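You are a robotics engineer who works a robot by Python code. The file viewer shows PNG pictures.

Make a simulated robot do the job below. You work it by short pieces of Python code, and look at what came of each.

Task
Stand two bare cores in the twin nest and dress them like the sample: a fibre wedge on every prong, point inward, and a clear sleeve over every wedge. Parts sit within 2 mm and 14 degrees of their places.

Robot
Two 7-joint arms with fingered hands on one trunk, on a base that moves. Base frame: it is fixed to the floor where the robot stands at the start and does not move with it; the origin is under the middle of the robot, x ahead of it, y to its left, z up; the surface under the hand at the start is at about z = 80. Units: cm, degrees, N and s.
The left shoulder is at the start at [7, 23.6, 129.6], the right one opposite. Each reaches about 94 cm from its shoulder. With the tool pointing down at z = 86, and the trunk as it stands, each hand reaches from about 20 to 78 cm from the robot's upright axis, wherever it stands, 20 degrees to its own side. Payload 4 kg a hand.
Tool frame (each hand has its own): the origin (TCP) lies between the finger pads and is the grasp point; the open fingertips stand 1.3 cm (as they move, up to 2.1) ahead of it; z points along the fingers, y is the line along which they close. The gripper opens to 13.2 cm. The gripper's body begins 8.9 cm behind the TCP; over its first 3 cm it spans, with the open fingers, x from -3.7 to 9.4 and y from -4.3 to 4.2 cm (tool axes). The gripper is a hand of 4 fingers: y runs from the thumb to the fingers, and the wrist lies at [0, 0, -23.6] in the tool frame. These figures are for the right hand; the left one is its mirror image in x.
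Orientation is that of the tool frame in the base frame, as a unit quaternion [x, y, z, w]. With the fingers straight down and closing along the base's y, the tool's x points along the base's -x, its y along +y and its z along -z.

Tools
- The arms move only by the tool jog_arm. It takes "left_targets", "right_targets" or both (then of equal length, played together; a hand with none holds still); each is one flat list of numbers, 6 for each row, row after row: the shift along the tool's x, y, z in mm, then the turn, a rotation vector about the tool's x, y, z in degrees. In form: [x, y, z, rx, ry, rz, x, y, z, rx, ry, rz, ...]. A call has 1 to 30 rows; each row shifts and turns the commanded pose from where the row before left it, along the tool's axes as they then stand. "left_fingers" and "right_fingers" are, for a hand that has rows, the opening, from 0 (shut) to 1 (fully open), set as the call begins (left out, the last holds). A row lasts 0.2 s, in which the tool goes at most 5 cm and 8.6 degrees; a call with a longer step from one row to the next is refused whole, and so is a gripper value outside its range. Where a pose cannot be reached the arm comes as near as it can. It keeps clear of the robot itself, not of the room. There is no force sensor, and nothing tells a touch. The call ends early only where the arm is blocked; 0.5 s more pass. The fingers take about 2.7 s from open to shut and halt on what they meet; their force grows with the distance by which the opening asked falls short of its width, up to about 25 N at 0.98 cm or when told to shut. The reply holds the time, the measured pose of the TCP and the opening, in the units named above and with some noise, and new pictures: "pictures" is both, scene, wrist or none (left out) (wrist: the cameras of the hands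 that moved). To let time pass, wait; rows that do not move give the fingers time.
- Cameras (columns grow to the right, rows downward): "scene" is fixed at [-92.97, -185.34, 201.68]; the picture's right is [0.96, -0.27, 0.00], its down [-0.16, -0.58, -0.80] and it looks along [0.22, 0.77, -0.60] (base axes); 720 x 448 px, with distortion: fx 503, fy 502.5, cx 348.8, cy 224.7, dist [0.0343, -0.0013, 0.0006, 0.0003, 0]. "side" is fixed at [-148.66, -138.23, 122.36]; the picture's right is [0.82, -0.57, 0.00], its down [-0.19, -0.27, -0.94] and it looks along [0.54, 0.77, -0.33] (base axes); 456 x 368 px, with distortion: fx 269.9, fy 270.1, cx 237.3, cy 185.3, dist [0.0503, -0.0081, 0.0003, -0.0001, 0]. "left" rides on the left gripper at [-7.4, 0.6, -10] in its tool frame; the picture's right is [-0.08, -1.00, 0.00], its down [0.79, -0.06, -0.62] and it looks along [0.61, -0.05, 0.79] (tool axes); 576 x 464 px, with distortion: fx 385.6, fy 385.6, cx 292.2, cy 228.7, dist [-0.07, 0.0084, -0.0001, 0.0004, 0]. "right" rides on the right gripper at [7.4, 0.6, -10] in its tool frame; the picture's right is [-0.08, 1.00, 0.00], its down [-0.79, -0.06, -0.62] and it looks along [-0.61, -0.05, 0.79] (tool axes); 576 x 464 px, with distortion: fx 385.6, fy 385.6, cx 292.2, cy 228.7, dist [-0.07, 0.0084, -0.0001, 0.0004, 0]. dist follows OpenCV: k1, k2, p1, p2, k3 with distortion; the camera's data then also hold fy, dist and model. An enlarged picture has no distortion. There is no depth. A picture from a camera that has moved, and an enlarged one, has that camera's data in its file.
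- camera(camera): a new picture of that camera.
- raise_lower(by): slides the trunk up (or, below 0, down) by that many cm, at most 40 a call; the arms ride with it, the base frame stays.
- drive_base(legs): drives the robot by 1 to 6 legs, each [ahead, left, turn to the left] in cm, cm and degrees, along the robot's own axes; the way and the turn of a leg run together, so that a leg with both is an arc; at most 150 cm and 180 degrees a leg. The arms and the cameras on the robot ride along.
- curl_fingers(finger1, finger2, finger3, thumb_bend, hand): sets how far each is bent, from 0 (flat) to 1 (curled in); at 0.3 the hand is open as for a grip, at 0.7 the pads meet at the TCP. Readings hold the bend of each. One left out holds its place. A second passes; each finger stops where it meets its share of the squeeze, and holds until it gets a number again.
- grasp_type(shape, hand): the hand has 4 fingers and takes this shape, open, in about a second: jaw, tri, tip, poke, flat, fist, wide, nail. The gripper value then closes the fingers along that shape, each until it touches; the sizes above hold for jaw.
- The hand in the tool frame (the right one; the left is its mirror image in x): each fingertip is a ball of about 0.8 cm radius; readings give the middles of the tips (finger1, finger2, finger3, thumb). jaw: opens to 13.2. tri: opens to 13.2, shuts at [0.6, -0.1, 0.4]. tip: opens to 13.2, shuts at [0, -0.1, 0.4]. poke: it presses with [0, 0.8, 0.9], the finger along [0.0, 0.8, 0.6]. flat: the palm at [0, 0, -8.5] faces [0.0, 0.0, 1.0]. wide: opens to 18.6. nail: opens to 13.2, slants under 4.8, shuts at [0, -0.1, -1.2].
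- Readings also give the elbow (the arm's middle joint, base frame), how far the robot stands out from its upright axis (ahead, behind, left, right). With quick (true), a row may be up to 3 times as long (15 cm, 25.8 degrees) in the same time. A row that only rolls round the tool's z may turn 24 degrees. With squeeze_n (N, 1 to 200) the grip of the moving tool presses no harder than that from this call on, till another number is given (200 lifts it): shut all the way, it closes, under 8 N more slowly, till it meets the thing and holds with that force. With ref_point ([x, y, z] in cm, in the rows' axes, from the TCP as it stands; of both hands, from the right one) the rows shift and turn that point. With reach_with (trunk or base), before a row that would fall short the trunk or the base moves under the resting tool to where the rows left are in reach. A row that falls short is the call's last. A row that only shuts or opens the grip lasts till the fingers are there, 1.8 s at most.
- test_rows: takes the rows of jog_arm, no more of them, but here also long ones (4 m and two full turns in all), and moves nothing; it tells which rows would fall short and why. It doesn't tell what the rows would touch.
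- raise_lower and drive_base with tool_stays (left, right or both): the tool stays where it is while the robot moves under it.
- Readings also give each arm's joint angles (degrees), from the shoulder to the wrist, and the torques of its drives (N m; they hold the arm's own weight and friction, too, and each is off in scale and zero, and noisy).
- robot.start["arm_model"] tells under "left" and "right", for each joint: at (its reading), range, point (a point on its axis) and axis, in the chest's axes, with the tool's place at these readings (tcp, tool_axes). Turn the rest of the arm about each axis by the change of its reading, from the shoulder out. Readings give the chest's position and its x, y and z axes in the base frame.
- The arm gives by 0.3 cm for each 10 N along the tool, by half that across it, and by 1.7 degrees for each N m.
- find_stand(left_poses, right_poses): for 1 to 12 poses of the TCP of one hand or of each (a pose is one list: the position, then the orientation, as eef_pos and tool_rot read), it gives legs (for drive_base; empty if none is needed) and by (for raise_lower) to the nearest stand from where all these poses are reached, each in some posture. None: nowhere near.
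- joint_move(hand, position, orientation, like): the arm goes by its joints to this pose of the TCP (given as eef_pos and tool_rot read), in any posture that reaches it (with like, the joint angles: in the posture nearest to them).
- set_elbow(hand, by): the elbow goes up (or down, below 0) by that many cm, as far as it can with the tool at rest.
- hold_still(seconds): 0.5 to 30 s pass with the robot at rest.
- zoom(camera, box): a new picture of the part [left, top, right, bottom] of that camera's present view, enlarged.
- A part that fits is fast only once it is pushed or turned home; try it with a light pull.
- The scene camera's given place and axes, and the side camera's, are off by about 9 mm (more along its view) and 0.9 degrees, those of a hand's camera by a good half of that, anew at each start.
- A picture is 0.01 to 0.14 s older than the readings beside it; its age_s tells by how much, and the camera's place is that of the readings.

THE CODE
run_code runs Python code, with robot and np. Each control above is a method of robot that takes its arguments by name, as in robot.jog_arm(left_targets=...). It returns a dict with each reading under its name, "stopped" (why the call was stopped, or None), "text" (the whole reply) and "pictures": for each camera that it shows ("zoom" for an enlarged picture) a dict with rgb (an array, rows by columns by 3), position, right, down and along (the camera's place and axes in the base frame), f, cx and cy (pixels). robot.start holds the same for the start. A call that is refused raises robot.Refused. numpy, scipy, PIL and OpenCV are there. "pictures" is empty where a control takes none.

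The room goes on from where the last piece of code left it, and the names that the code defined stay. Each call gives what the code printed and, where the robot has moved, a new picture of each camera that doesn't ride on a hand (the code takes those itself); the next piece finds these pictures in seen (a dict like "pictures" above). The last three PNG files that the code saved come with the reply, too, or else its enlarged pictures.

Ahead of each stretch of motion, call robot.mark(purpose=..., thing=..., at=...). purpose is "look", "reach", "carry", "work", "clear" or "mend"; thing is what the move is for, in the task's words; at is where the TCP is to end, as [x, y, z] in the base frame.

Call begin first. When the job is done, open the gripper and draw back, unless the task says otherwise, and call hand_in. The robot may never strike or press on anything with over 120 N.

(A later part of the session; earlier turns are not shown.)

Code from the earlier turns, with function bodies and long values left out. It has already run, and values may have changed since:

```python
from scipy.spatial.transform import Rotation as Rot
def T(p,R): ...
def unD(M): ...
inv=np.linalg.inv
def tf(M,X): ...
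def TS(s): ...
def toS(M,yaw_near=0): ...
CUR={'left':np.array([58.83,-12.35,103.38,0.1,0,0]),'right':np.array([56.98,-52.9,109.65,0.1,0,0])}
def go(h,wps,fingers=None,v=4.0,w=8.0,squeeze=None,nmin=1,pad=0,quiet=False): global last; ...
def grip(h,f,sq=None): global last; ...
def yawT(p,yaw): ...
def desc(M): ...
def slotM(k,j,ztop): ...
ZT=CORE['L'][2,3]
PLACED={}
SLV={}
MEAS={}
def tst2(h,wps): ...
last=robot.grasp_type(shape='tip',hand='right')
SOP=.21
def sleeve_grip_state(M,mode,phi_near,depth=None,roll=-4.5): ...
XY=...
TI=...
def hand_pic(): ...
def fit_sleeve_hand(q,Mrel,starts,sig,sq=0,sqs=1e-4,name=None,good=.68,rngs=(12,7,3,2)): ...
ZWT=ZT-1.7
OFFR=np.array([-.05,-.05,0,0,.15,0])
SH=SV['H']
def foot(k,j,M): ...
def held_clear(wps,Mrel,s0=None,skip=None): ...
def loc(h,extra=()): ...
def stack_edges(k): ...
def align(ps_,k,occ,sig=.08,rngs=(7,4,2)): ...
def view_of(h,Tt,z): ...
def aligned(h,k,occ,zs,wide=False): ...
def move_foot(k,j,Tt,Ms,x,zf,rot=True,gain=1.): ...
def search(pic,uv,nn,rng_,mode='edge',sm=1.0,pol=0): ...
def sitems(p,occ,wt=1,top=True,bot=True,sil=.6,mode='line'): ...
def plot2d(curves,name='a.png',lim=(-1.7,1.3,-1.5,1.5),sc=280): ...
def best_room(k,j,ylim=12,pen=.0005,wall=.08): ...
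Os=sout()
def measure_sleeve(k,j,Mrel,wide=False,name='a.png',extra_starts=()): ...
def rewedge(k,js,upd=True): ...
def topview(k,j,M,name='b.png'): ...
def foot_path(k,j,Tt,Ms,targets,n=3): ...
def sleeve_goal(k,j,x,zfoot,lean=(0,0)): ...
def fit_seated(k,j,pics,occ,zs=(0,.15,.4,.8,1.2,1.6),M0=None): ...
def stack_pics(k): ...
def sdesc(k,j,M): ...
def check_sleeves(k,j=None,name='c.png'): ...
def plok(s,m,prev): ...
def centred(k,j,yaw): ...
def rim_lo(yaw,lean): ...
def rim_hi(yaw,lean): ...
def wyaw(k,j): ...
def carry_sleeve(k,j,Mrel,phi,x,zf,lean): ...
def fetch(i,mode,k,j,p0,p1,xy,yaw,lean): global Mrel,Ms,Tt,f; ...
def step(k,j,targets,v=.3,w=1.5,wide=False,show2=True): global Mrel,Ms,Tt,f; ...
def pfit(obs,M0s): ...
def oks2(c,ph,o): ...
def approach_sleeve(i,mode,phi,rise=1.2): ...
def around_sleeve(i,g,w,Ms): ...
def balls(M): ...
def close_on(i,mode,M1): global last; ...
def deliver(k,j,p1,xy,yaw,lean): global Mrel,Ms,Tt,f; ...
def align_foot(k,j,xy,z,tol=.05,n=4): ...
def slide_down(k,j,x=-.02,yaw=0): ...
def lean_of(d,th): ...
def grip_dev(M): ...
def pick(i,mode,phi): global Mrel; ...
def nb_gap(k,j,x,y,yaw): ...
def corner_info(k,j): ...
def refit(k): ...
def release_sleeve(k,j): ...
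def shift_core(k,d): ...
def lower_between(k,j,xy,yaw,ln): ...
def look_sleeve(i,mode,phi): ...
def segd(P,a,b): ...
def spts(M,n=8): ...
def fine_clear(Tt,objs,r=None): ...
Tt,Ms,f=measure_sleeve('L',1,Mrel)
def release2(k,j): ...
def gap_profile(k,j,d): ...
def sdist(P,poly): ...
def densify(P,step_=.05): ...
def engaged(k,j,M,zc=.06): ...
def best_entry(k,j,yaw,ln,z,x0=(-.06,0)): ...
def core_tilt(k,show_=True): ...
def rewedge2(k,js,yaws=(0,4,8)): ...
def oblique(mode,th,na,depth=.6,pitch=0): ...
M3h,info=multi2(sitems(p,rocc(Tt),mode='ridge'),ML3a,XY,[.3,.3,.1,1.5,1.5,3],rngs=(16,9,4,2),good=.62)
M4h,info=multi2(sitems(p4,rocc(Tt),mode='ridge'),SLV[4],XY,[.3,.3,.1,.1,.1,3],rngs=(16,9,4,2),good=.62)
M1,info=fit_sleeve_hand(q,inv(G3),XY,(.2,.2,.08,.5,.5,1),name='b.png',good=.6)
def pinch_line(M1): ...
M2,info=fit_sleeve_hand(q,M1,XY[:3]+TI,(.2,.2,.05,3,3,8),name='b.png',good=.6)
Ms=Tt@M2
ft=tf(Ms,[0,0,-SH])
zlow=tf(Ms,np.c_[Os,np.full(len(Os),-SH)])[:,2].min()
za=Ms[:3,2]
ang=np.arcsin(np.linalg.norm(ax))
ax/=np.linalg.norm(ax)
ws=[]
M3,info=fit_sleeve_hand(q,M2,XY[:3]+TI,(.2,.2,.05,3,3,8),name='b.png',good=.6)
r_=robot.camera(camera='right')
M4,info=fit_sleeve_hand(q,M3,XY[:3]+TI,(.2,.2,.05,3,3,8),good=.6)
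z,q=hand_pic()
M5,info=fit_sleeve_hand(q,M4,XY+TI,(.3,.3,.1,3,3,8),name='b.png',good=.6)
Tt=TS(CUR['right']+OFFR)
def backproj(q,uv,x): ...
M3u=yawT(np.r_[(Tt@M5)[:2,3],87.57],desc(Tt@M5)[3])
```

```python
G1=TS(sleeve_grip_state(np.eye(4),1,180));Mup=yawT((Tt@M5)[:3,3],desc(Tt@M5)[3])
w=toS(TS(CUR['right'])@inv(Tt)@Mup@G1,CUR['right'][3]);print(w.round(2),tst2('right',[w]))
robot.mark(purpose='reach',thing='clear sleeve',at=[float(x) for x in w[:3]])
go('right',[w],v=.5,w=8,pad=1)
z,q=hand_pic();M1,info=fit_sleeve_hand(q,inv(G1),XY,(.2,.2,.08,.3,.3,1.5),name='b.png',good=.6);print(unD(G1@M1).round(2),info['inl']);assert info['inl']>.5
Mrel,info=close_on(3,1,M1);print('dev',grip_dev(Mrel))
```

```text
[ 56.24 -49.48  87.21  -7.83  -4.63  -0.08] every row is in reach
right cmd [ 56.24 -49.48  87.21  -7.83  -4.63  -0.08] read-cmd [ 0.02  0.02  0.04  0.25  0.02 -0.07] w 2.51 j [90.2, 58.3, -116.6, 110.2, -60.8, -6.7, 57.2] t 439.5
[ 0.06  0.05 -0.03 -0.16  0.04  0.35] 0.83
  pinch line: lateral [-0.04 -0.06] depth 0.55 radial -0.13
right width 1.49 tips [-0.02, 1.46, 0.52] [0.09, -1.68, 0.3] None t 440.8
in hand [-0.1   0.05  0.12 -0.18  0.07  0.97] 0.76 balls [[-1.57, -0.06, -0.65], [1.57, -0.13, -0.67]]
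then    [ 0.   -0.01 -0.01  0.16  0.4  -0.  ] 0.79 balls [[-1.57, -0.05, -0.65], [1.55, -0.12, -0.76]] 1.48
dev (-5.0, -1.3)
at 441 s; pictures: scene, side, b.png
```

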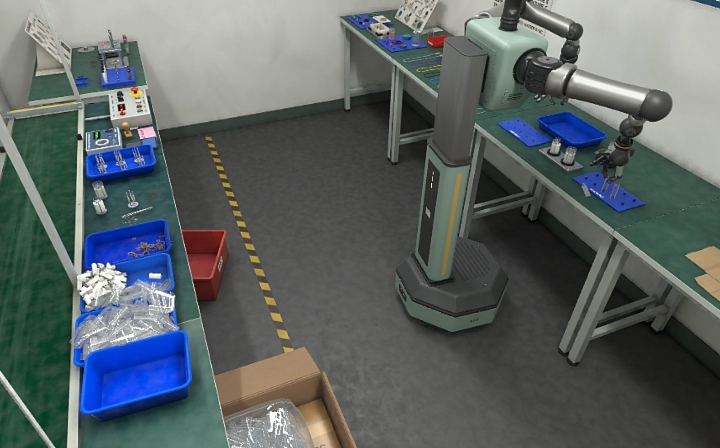

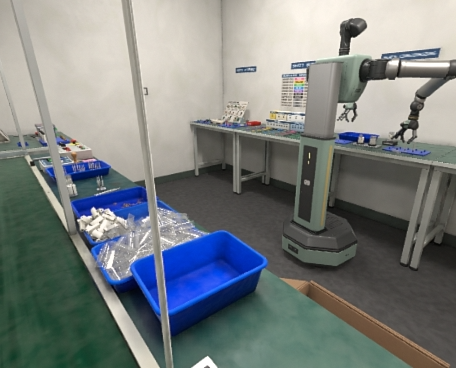

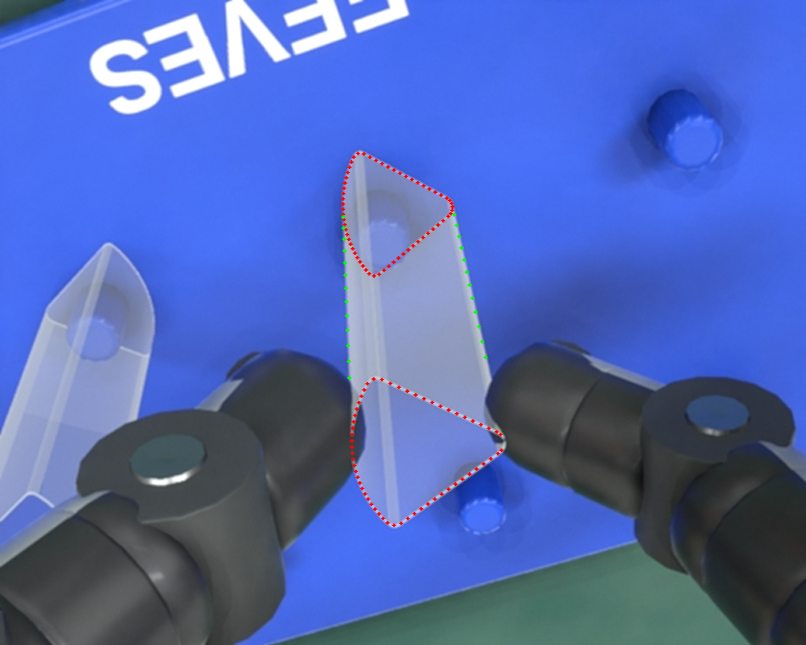

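```python
for (x,y,yw) in((-.03,0,0),(0,0,0),(0,-.03,-3),(.02,0,-5),(0,0,2)):
    print((x,y,yw),engaged('L',4,sleeve_goal('L',4,[x,y,yw],ZWT-1,(0,0))),nb_gap('L',4,x,y,yw))
print(nb_gap('L',4,.4,.1,-4))
print(engaged('L',4,sleeve_goal('L',4,[.4,.1,-4],ZWT+1.6,lean_of(-20,11))))
topview('L',4,sleeve_goal('L',4,[0,0,-3],ZWT,(0,0)))
```

```text
(-0.03, 0, 0) {'own': (0.06, [0.17, -0.95, -1.0]), -1: (0.18, [0.21, -0.98, -1.0]), 1: (0.07, [-0.73, 0.3, -1.0]), 'prong': [0.42, 0.51, 0.51], 'slv': [0.3, -0.01], 'z': (-1.0, -1.0), 'frac': 1.0} [-0.01]
(0, 0, 0) {'own': (0.04, [0.2, -0.95, -1.0]), -1: (0.2, [0.2, -0.95, -1.0]), 1: (0.08, [-0.7, 0.3, -1.0]), 'prong': [0.4, 0.53, 0.53], 'slv': [0.33, 0.01], 'z': (-1.0, -1.0), 'frac': 1.0} [0.01]
(0, -0.03, -3) {'own': (0.04, [-0.68, 0.3, -1.0]), -1: (0.13, [0.19, -1.02, -1.0]), 1: (0.09, [-0.73, 0.28, -1.0]), 'prong': [0.37, 0.5, 0.55], 'slv': [0.33, -0.06], 'z': (-1.0, -1.0), 'frac': 1.0} [-0.06]
(0.02, 0, -5) {'own': (0.07, [-0.65, 0.36, -1.0]), -1: (0.14, [0.21, -1.03, -1.0]), 1: (0.06, [-0.74, 0.31, -1.0]), 'prong': [0.38, 0.54, 0.53], 'slv': [0.33, -0.05], 'z': (-1.0, -1.0), 'frac': 1.0} [-0.05]
(0, 0, 2) {'own': (0.01, [0.19, -0.92, -1.0]), -1: (0.19, [-0.76, -0.27, -1.0]), 1: (0.1, [-0.67, 0.3, -1.0]), 'prong': [0.4, 0.53, 0.53], 'slv': [0.34, 0.01], 'z': (-1.0, -1.0), 'frac': 1.0} [0.01]
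[0.28]
{'prong': [0.06, 0.86, 0.64], 'slv': [0.74, 0.31], 'z': (1.43, 1.78), 'frac': 0.0}
at 441 s; pictures: b.png
```

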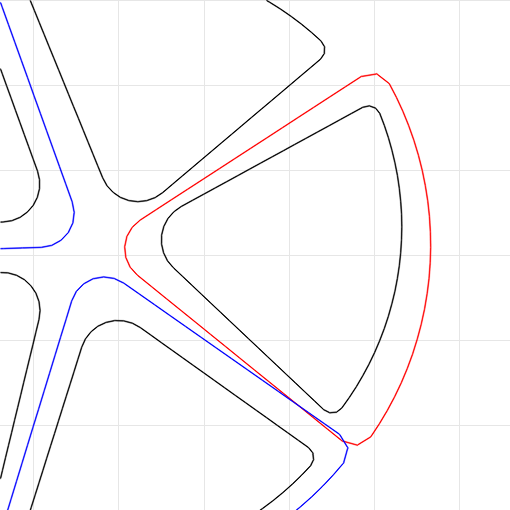

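```python
YW=-5.;LN=lean_of(-30,11)
deliver('L',4,86,(.4,.1),YW,LN);print(grip_dev(Mrel));print(engaged('L',4,T([0,0,1.6-f[2]],np.eye(3))@Ms))
```

```text
clear (1.16, 'coreR', [54.1, -25.3, 96.0, -11.0, -13.2, -4.1]) (1.96, 's4', 1, [56.2, -49.3, 89.3, -7.8]) every row is in reach
right cmd [ 53.6  -20.33  95.32 -11.42 -14.3   -4.59] read-cmd [ 0.27  0.01  0.01  0.19  0.   -0.  ] w 1.48 j [93.4, 24.4, -106.8, 120.3, -62.3, -13.3, 104.1] t 446.0
  foot [ 0.43  0.25  2.84 -4.63  9.9  -5.15] rim z 2.66 3.02 0.72 [0.98, 0.81, 0.08, 0.0, 0.17, 0.73] al 0.5 0.62 tries 1
  slip [ 0.    0.03 -0.02 -0.24  0.38  0.27] room [-0.373  0.105] off [ 0.1  -0.13  0.12  0.08  0.2   0.13] balls [[-0.05, -0.64], [-0.12, -0.73]]
(-6.9, -1.8)
{'prong': [-0.08, 1.0, 0.52], 'slv': [0.76, 0.42], 'z': (1.42, 1.78), 'frac': 0.0}
at 446 s; pictures: scene, side, a.png
```

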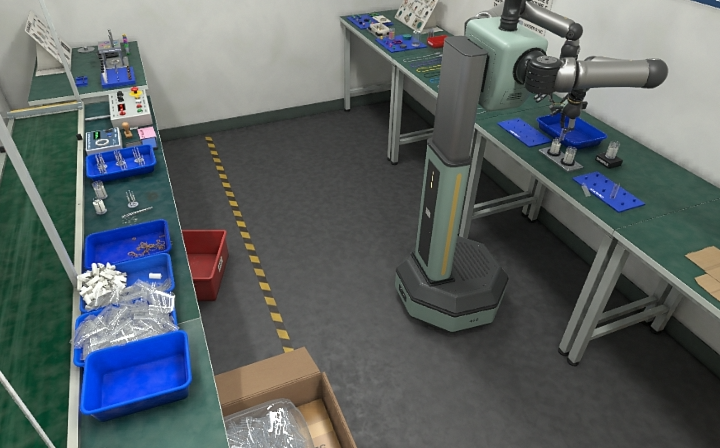

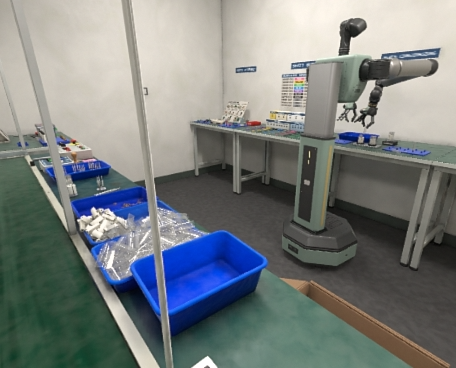

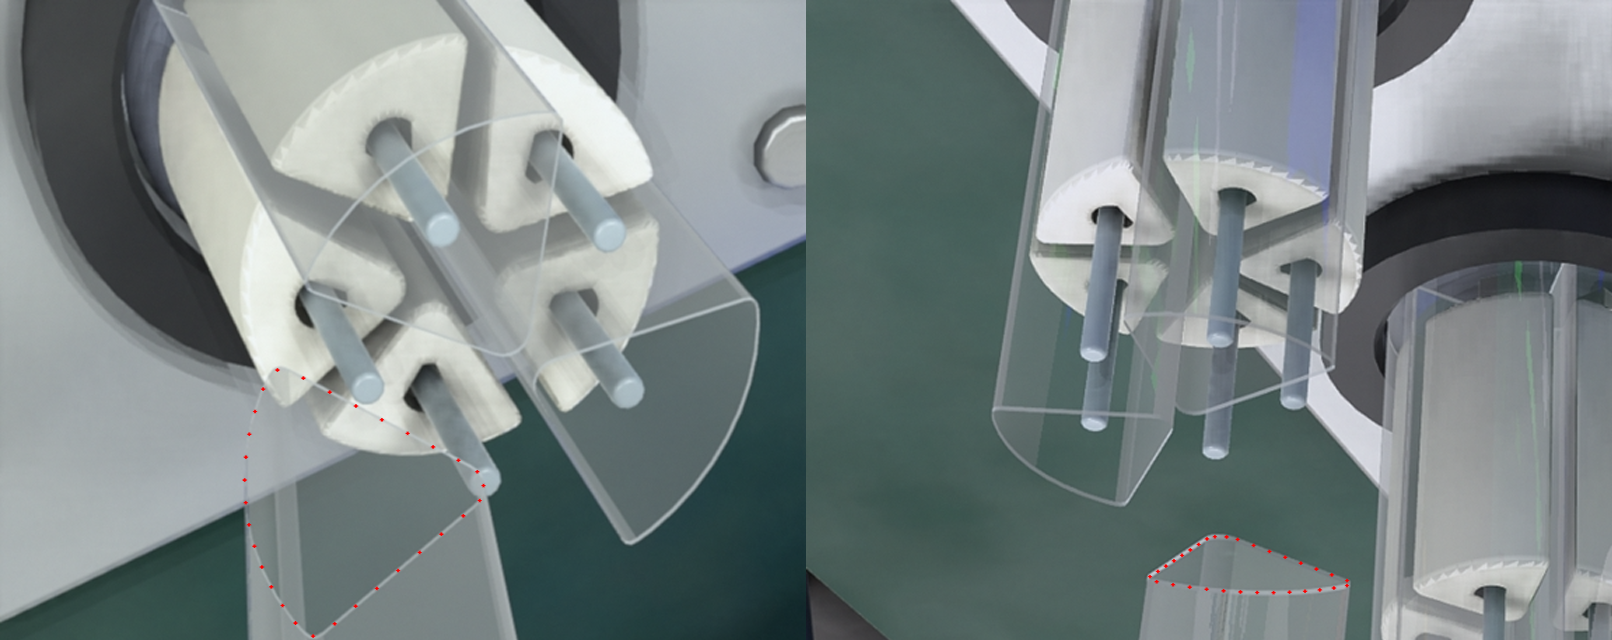

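```python
step('L',4,[(.33,.16,2.4,YW,*LN),(.33,.16,1.9,YW,*LN),(.24,.12,1.55,YW,*LN)],v=.3,w=2);print(engaged('L',4,Ms),grip_dev(Mrel))
assert abs(MEAS['slip'][2])<.12 and f[2]<1.8
```

```text
foot [ 0.42  0.1   1.52 -5.2   8.07 -5.53] rim z 1.36 1.67 0.78 [0.97, 0.87, 0.07, 0.0, 0.55, 0.74] al 0.48 0.6 tries 1
  slip [-0.06 -0.01  0.02  0.05 -1.58  0.03] room [-0.247  0.208] off [ 0.08 -0.2   0.09 -0.03  0.07  0.03] balls [[-0.03, -0.7], [-0.17, -0.66]]
{'prong': [0.04, 0.88, 0.65], 'slv': [0.76, 0.29], 'z': (1.36, 1.67), 'frac': 0.0} (-5.5, -1.5)
at 448 s; pictures: scene, side, a.png, b.png
```

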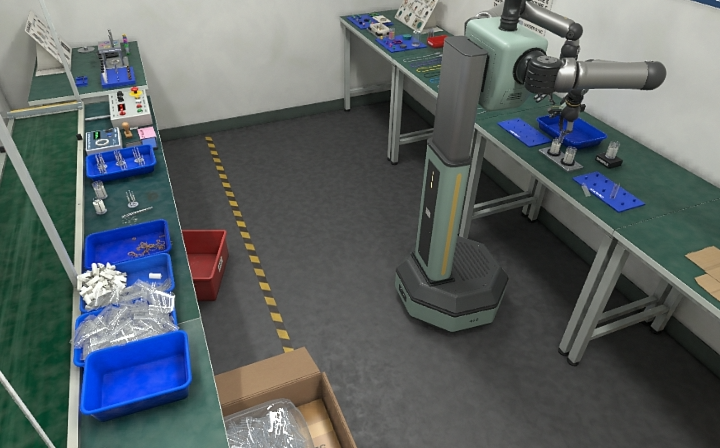

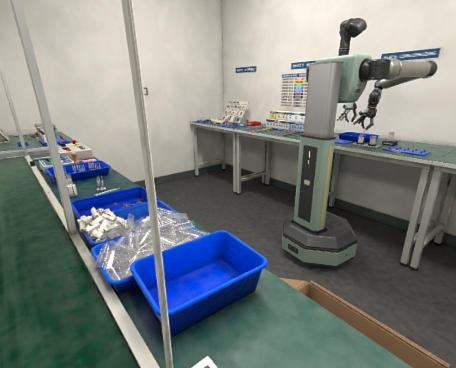

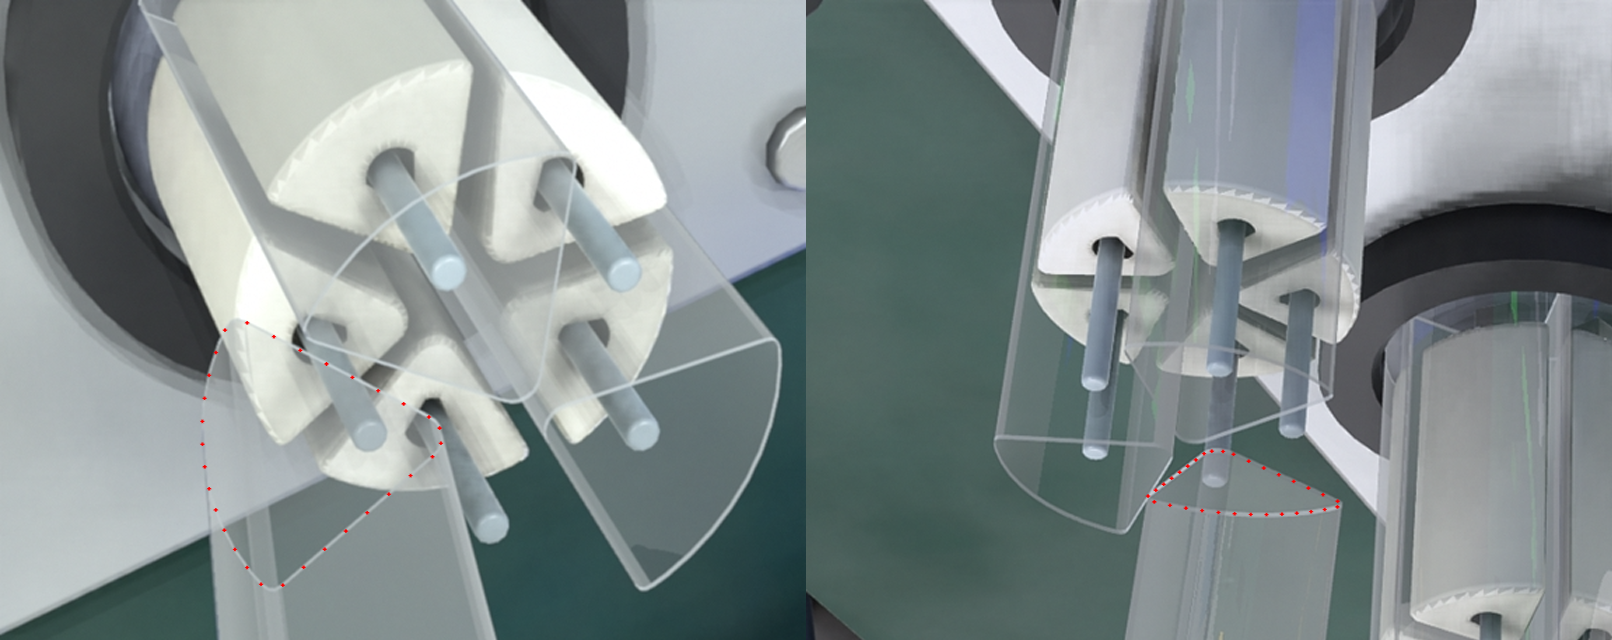

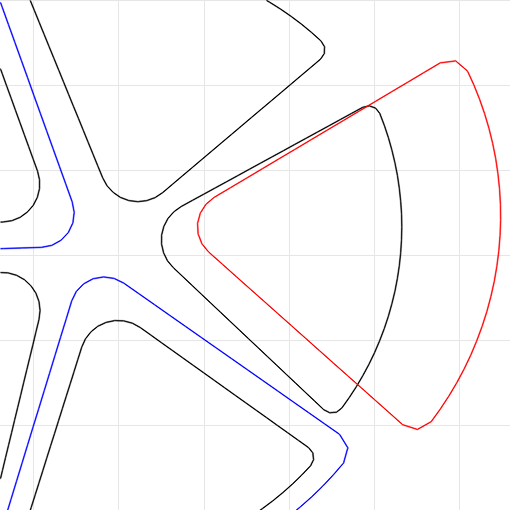

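```python
YW=-6.
step('L',4,[(.22,.04,1.4,YW,*LN),(.1,0,.9,YW,*LN),(.05,-.04,.38,YW,*LN)],v=.3,w=2);rewedge2('L',[4,0],(0,));corner_info('L',4);print(engaged('L',4,T([0,0,.06-f[2]],np.eye(3))@Ms),grip_dev(Mrel))
```

```text
foot [ 0.27 -0.07  0.43 -5.93  7.86 -5.59] rim z 0.26 0.58 0.63 [0.95, 0.53, 0.16, 0.0, 0.37, 0.67] al 0.5 0.65 tries 1
  slip [-0.02  0.02 -0.03  0.21 -1.41  0.23] room [-0.113  0.24 ] off [ 0.01 -0.24  0.19 -0.06  0.33 -0.03] balls [[-0.03, -0.66], [-0.2, -0.66]]
  wedge 4 [ 0.    0.02 -1.68 -5.98 -0.06 -0.21] [0.58, 0.35]
  wedge 0 [-0.03 -0.05 -1.68  4.02 -0.18 -0.21] [0.69, 0.72]
   {'arc': (0.44, 0.31), 'arcP': (0.39, 0.42), 'flatPc': (-0.02, 0.47), 'flatPa': (-0.1, 0.56), 'apex': (-0.04, 0.57), 'flatMa': (0.0, 0.53), 'flatMc': (0.05, 0.31), 'arcM': (0.43, 0.26)}
{'own': (0.01, [-0.08, -0.64, 0.05]), -1: (0.23, [0.28, -0.97, -0.03]), 1: (0.82, [0.95, 0.82, 0.05]), 'prong': [-0.05, 0.68, 0.95], 'slv': [0.88, 0.08], 'z': (-0.1, 0.21), 'frac': 0.52} (-7.5, -2.0)
at 449 s; pictures: scene, side, a.png, b.png
```

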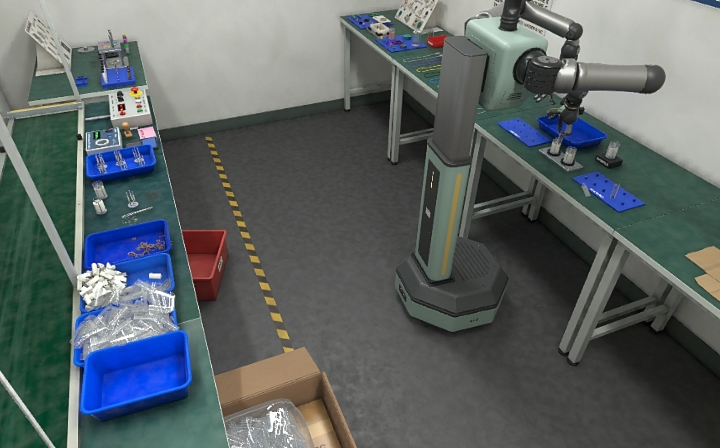

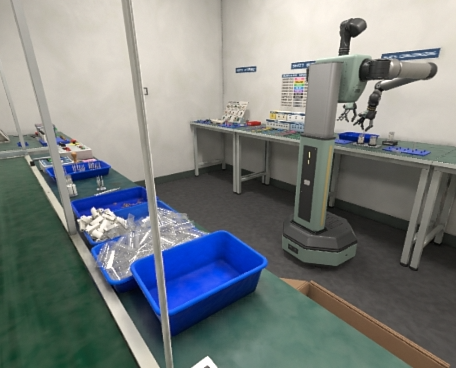

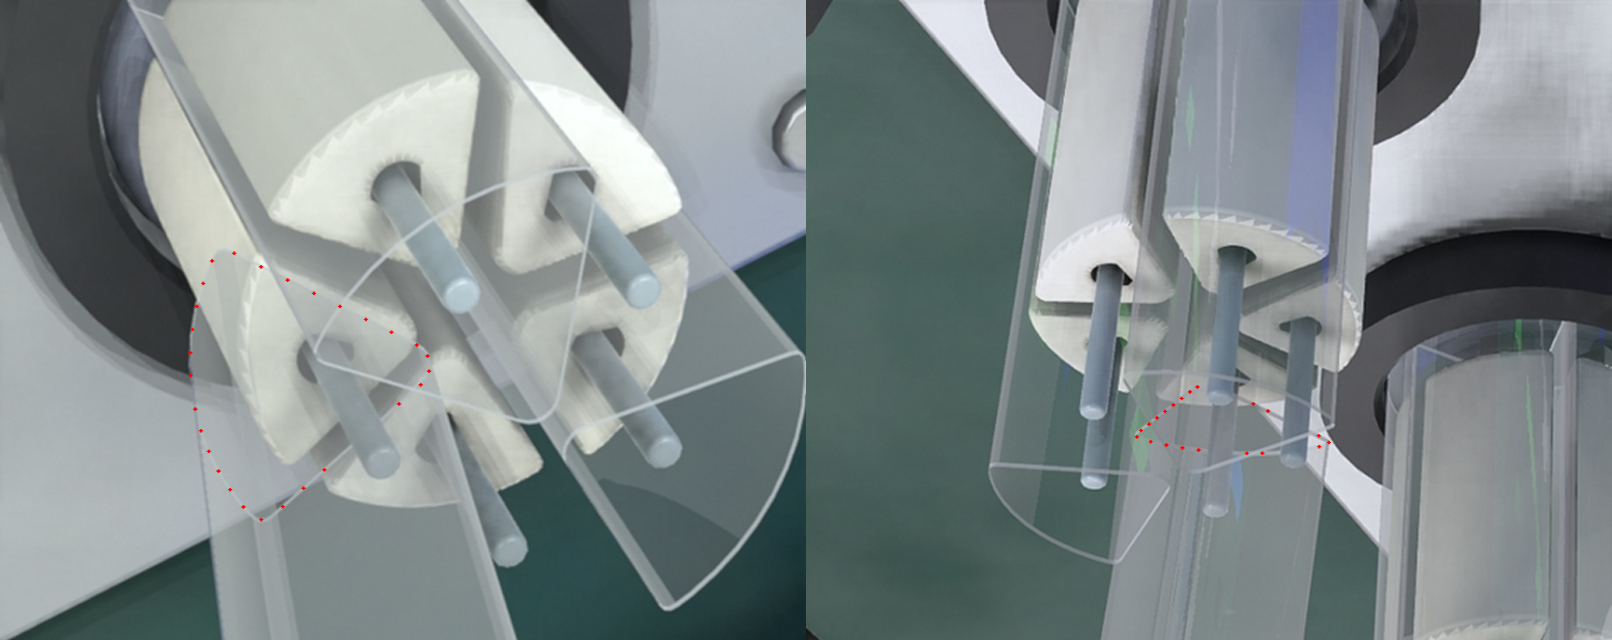

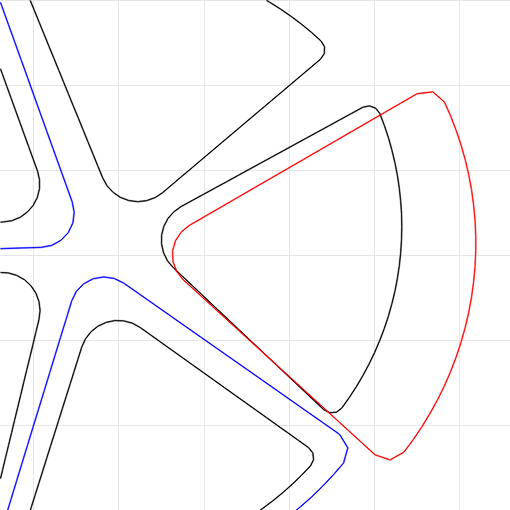

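```python
print(last['right_grip_width'],last['right_fingertips'],[ (k_,v) for k_,v in last.items() if 'bend' in k_])
z,q=hand_pic();M3,info=fit_sleeve_hand(q,Mrel,XY[:3]+TI,(.2,.2,.05,3,3,8),name='b.png',good=.6);print(unD(inv(Mrel)@M3).round(2),balls(M3).round(2),info['inl'],grip_dev(M3))
```

```text
1.41 [[2.23, 9.12, -0.37], [-0.05, 1.5, 0.63], [-2.32, 8.89, -0.27], [0.02, -1.56, 0.28]] [('left_bend', [0.02, 0.64, 0.03, 0.63]), ('right_bend', [0.12, 0.65, 0.16, 0.65])]
[ 0.   -0.04  0.05 -0.16  0.22  0.12] [[-1.58 -0.04 -0.71]
 [ 1.5  -0.14 -0.7 ]] 0.66 (-4.5, -1.1)
at 449 s; pictures: b.png
```

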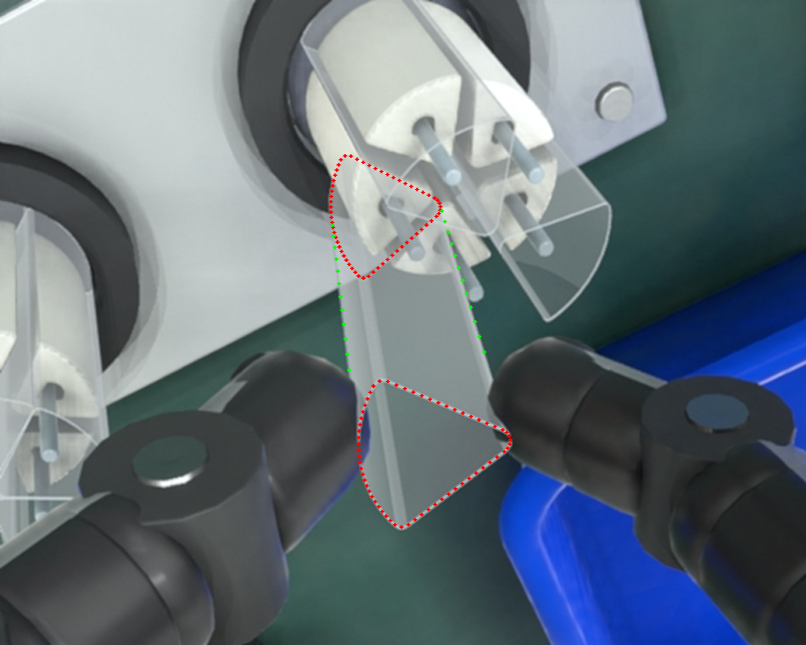

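```python
step('L',4,[(.04,-.05,.33,YW,*LN)],v=.3,w=2);corner_info('L',4);print(engaged('L',4,T([0,0,.06-f[2]],np.eye(3))@Ms),last['right_fingertips'])
```

```text
foot [ 0.03 -0.07  0.28 -5.78  9.51 -5.03] rim z 0.11 0.45 0.66 [0.97, 0.6, 0.32, 0.0, 0.35, 0.63] al 0.52 0.62 tries 1
  slip [-0.   -0.    0.01 -0.5  -0.11  0.1 ] room [0.024 0.107] off [ 0.04 -0.24  0.14  0.07  0.29 -0.08] balls [[-0.02, -0.66], [-0.19, -0.68]]
   {'arc': (0.2, 0.14), 'arcP': (0.17, 0.25), 'flatPc': (0.02, 0.3), 'flatPa': (0.04, 0.44), 'apex': (0.17, 0.45), 'flatMa': (0.16, 0.41), 'flatMc': (0.18, 0.16), 'arcM': (0.23, 0.11)}
{'own': (0.13, [0.59, 0.96, 0.06]), -1: (0.08, [0.16, -1.07, -0.05]), 1: (0.43, [0.59, 0.96, 0.06]), 'prong': [0.06, 0.56, 0.84], 'slv': [0.7, -0.02], 'z': (-0.11, 0.23), 'frac': 0.55} [[2.33, 9.16, -0.43], [-0.05, 1.5, 0.63], [-2.3, 9.02, -0.14], [0.02, -1.56, 0.28]]
at 451 s; pictures: scene, side, a.png, b.png
```

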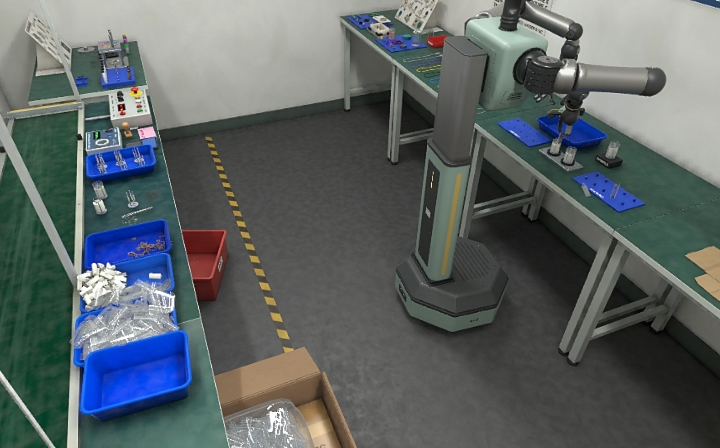

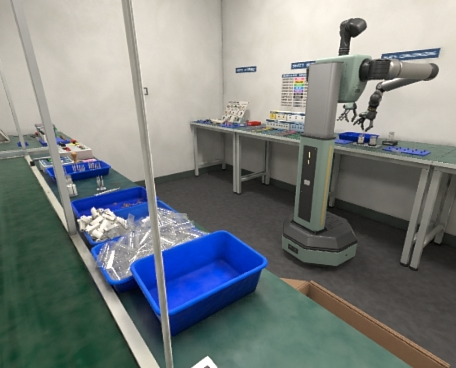

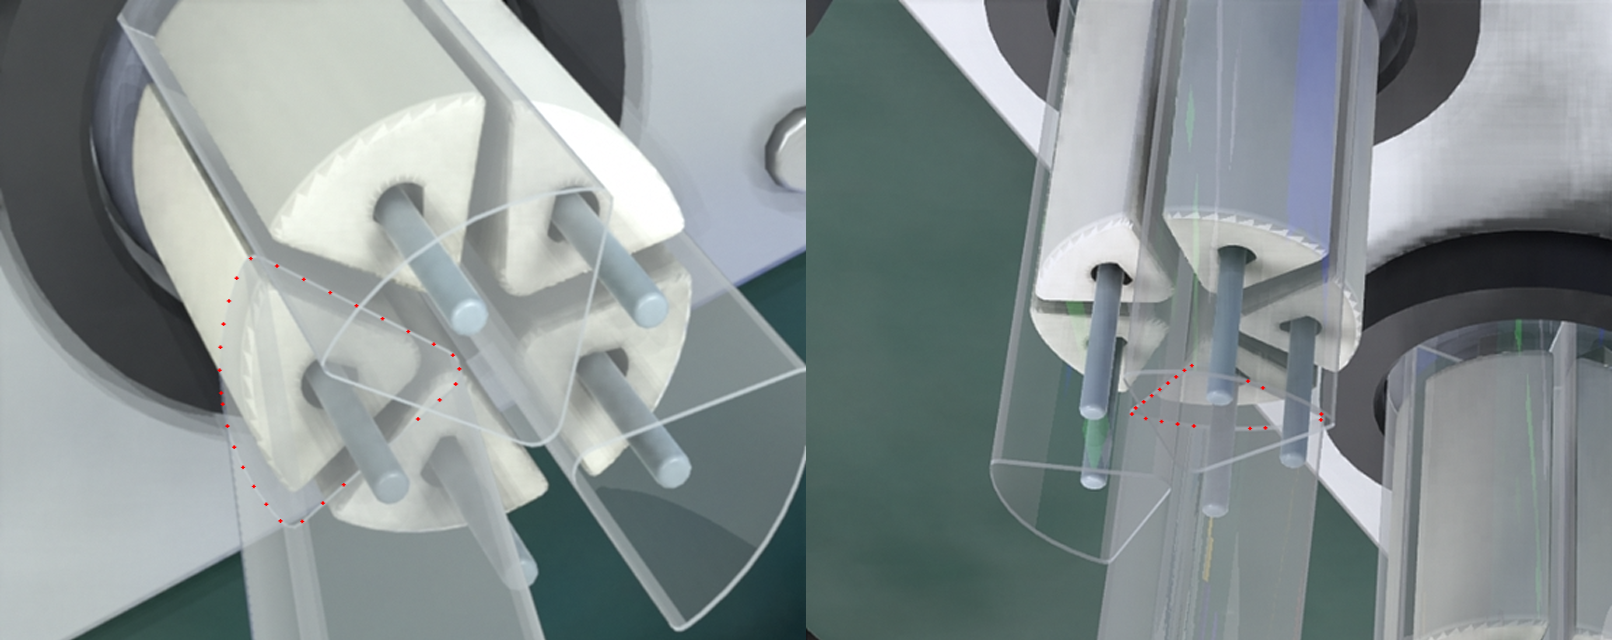

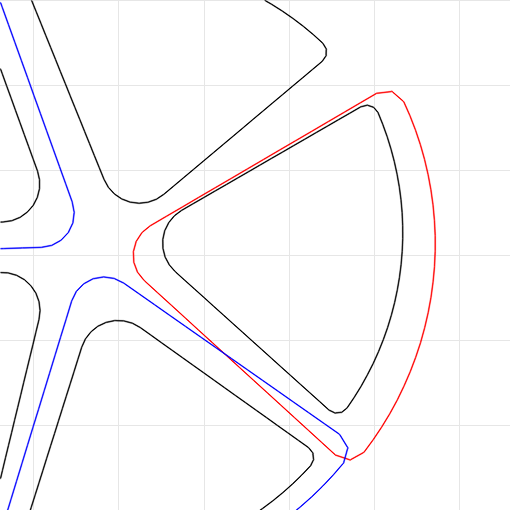

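```python
robot.mark(purpose='work',thing='clear sleeve',at=[float(x) for x in CUR['right'][:3]+[0,0,-.2]])
step('L',4,[(.02,-.06,.08,YW,*LN),(-.03,-.03,.07,-2.5,*LN),(-.06,-.01,.07,1.,*LN)],v=.3,w=2);rewedge2('L',[4],(0,3,6));rewedge2('L',[0],(0,));topview('L',4,Ms);corner_info('L',4);print(engaged('L',4,Ms),engaged('L',4,Ms,9))
```

```text
foot [-0.09 -0.05  0.09  0.91  9.41 -5.84] rim z -0.1 0.26 0.67 [1.0, 0.67, 0.48, 0.8, 0.4, 0.39] al 0.45 0.6 tries 1
  slip [-0.   -0.02  0.03  0.45 -0.18  0.03] room [-0.007  0.063] off [-0.01 -0.18  0.13 -0.03  0.24  0.08] balls [[0.0, -0.69], [-0.17, -0.71]]
  wedge 4 [-0.04 -0.02 -1.68  0.32 -1.03 -0.29] [0.65, 0.52]
  wedge 0 [-0.03 -0.05 -1.68  3.88 -0.2   0.1 ] [0.53, 0.69]
   {'arc': (0.11, -0.04), 'arcP': (0.11, 0.1), 'flatPc': (0.12, 0.15), 'flatPa': (0.14, 0.25), 'apex': (0.26, 0.25), 'flatMa': (0.18, 0.2), 'flatMc': (0.17, -0.06), 'arcM': (0.12, -0.1)}
{'own': (0.11, [0.72, 0.06, -0.03]), -1: (0.1, [0.14, -1.02, -0.05]), 1: (0.6, [0.59, 0.69, 0.06]), 'prong': [0.12, 0.45, 0.78], 'slv': [0.61, -0.06], 'z': (-0.1, 0.26), 'frac': 0.46} {'own': (0.11, [0.72, 0.06, -0.03]), -1: (0.1, [0.14, -1.02, -0.05]), 1: (0.08, [-0.7, 0.29, 0.23]), 'prong': [0.12, 0.45, 0.78], 'slv': [0.61, -0.06], 'z': (-0.1, 0.26), 'frac': 1.0}
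at 453 s; pictures: scene, side, a.png, b.png
```

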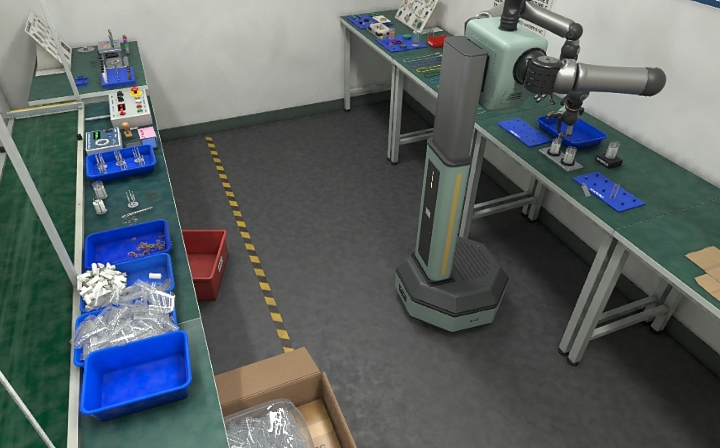

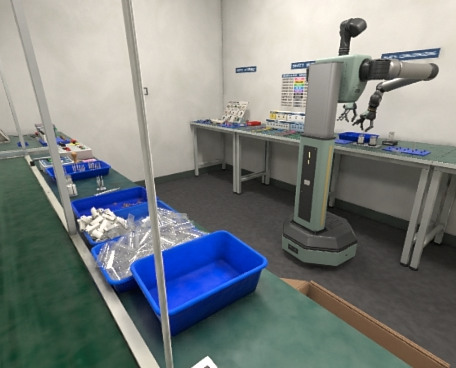

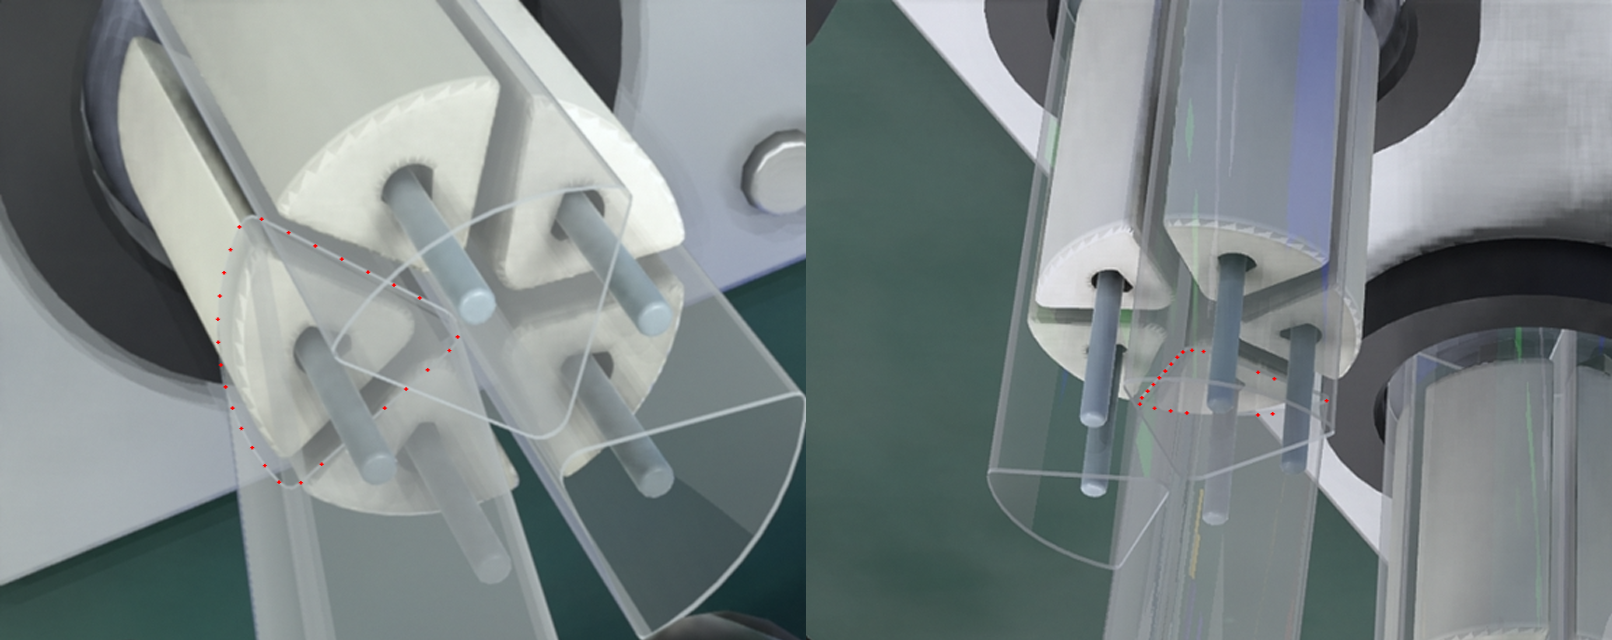

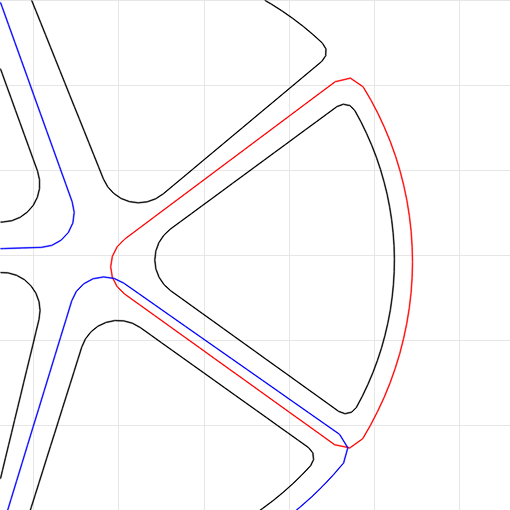

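```python
robot.mark(purpose='carry',thing='clear sleeve',at=[float(x) for x in CUR['right'][:3]+[0,0,-2.6]])
step('L',4,[(-.085,-.025,-.03,.9,*LN),(-.08,-.025,-.25,.9,LN[0]*.9,LN[1]*.9)],v=.3,w=2);rewedge2('L',[4,0],(0,));corner_info('L',4);print(engaged('L',4,Ms,9))
```

```text
foot [-0.07  0.01 -0.21  1.26 10.24 -5.03] rim z -0.4 -0.04 0.75 [0.98, 0.74, 0.25, 0.58, 0.71, 0.73] al 0.43 0.64 tries 1
  slip [ 0.12  0.03  0.03 -0.12  1.74  0.4 ] room [0.098 0.037] off [-0.02 -0.26  0.12 -0.24  0.26 -0.12] balls [[-0.09, -0.63], [-0.15, -0.81]]
  wedge 4 [-0.02 -0.02 -1.68  0.39  0.06 -0.6 ] [0.52, 0.41]
  wedge 0 [-0.03 -0.05 -1.68  3.57 -0.22  0.22] [0.5, 0.75]
   {'arc': (0.11, -0.36), 'arcP': (0.15, -0.23), 'flatPc': (0.18, -0.17), 'flatPa': (0.16, -0.05), 'apex': (0.25, -0.04), 'flatMa': (0.13, -0.09), 'flatMc': (0.12, -0.35), 'arcM': (0.1, -0.4)}
{'own': (0.1, [0.63, -0.65, -0.4]), -1: (0.17, [-0.75, -0.31, -0.12]), 1: (0.05, [-0.72, 0.32, -0.07]), 'prong': [0.11, 0.55, 0.8], 'slv': [0.68, 0.06], 'z': (-0.4, -0.04), 'frac': 1.0}
at 454 s; pictures: scene, side, a.png, b.png
```

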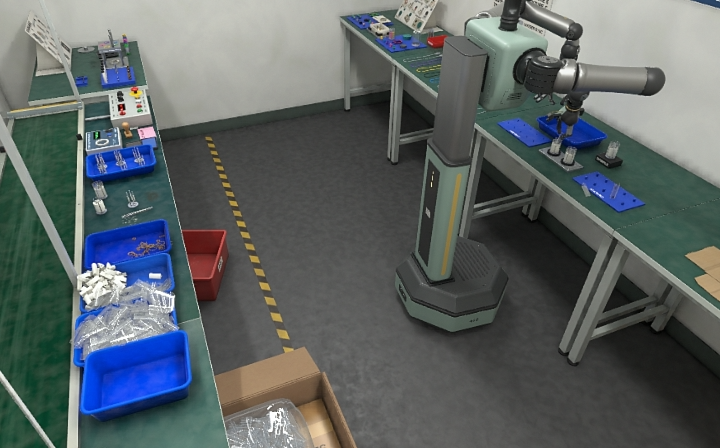

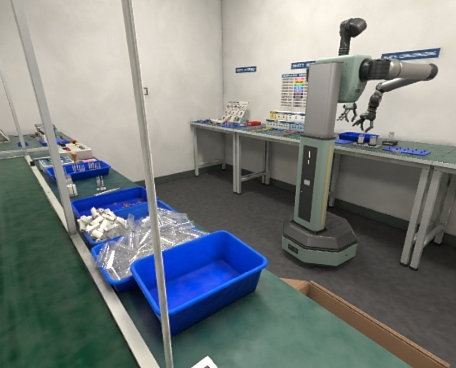

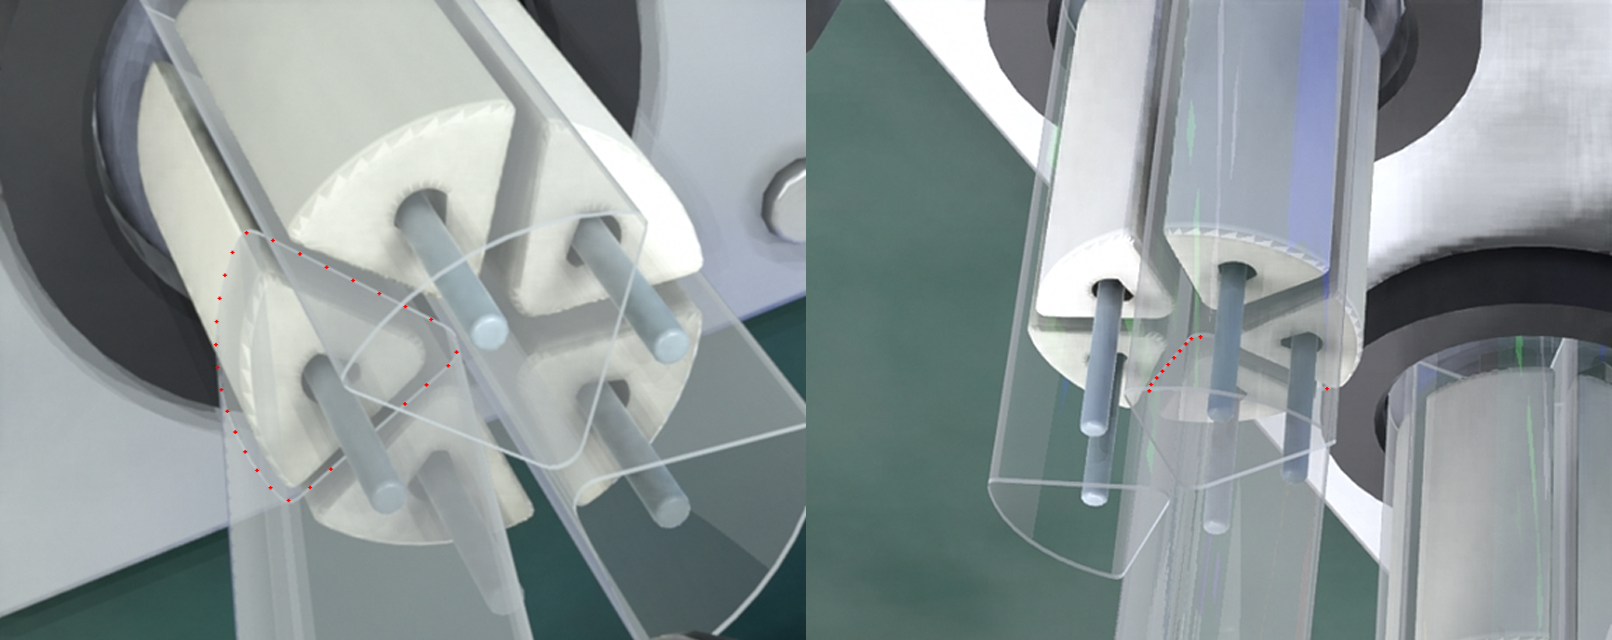

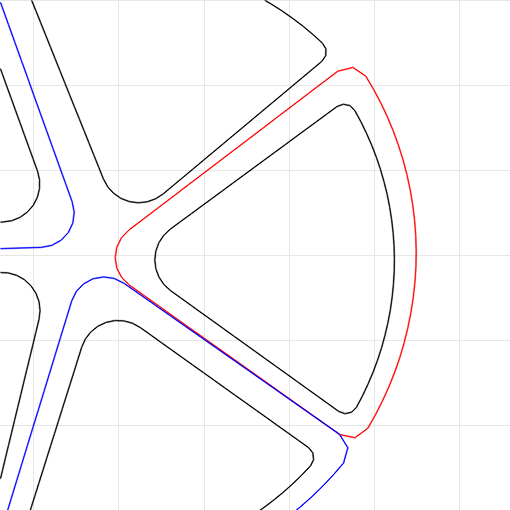

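```python
step('L',4,[(-.06,0,-.38,1,9,-4.3),(-.05,0,-.6,1,5.5,-2.6)],v=.3,w=2,show2=False);rewedge2('L',[4,0],(0,))
zz=[(inv(slotM('L',j,ZT))@PLACED[('L',j)])[2,3] for j in(4,0)];print(zz)
if min(zz)>-1.76 and f[2]<-.4:
    Mk=Mrel.copy();dep=-balls(Mrel)[:,2].min();zr=2.05+1.2+dep-SH
    step('L',4,[(-.04,0,-.9,1,2.,-1),(-.03,0,-1.3,.5,0,0),(-.03,0,zr,.5,0,0)],v=.35,w=2,wide=True,show2=False)
    z,q=hand_pic();M3,info=fit_sleeve_hand(q,Mk,XY[:3]+TI,(.2,.2,.05,3,3,8),good=.6);print(balls(M3).round(2),info['inl'])
    if balls(M3)[:,2].min()>-1.05: release2('L',4)
```

```text
foot [-0.08  0.08 -0.43  3.99  5.42 -2.2 ] rim z -0.53 -0.34 0.76 [0.97, 0.65, 0.33, 0.57, 0.67, 0.95] al 0.47 0.54 tries 1
  slip [-0.01  0.11  0.15 -0.4   0.03  3.26] room [ 0.012 -0.019] off [ 0.02 -0.22  0.15 -0.53  0.34 -0.09] balls [[-0.1, -0.77], [-0.33, -0.96]]
  wedge 4 [-0.03  0.03 -1.67  1.94 -0.11  0.01] [0.46, 0.26]
  wedge 0 [-0.02 -0.03 -1.68  3.68 -0.06  0.3 ] [0.57, 0.59]
[-1.6734739353670847, -1.680724276107128]
  foot [ 0.05 -0.05 -2.3  -0.41 -0.35 -0.82] rim z -2.31 -2.28 0.78 [1.0, 0.48, 0.41, 0.0, 0.0, 0.0] al 0.23 0.59 tries 1
  slip [ 0.01 -0.01 -0.04  0.85 -0.05  0.22] room [-0.022  0.169] off [ 0.02 -0.22  0.15 -0.53  0.34 -0.09] balls [[-0.09, -0.73], [-0.34, -0.91]]
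[[-1.59 -0.06 -0.72]
 [ 1.55 -0.39 -0.91]] 0.6
right width 2.56 tips [-0.01, 2.11, 0.64] [-0.04, -2.31, 0.45] None t 461.8
R174 fit 0.36 119 tool-cmd [-0.08 -0.24  0.14 -0.03  0.2   0.07]
  core seen by right [-0.02  0.03 -0.03] 0.46
L175 fit 0.72 273 tool-cmd [-0.15  0.19 -0.05  0.12 -0.15  0.02]
refit failed need at least one array to concatenate
SLEEVE ('L', 4) top [-0.03  0.01 -0.07] foot [ 0.05 -0.03] yaw 5.4 0.65 [0.9, 0.48, 0.15, 0.0, 0.0, 0.4]
   other ('L', 1) top [ 0.01  0.02 -0.04] foot [0.04 0.01] yaw 1.9 0.57
   other ('L', 3) top [-0.05 -0.09 -0.06] foot [-0.04 -0.07] yaw 0.4 0.7
at 462 s; pictures: scene, side, a.png, c.png
```

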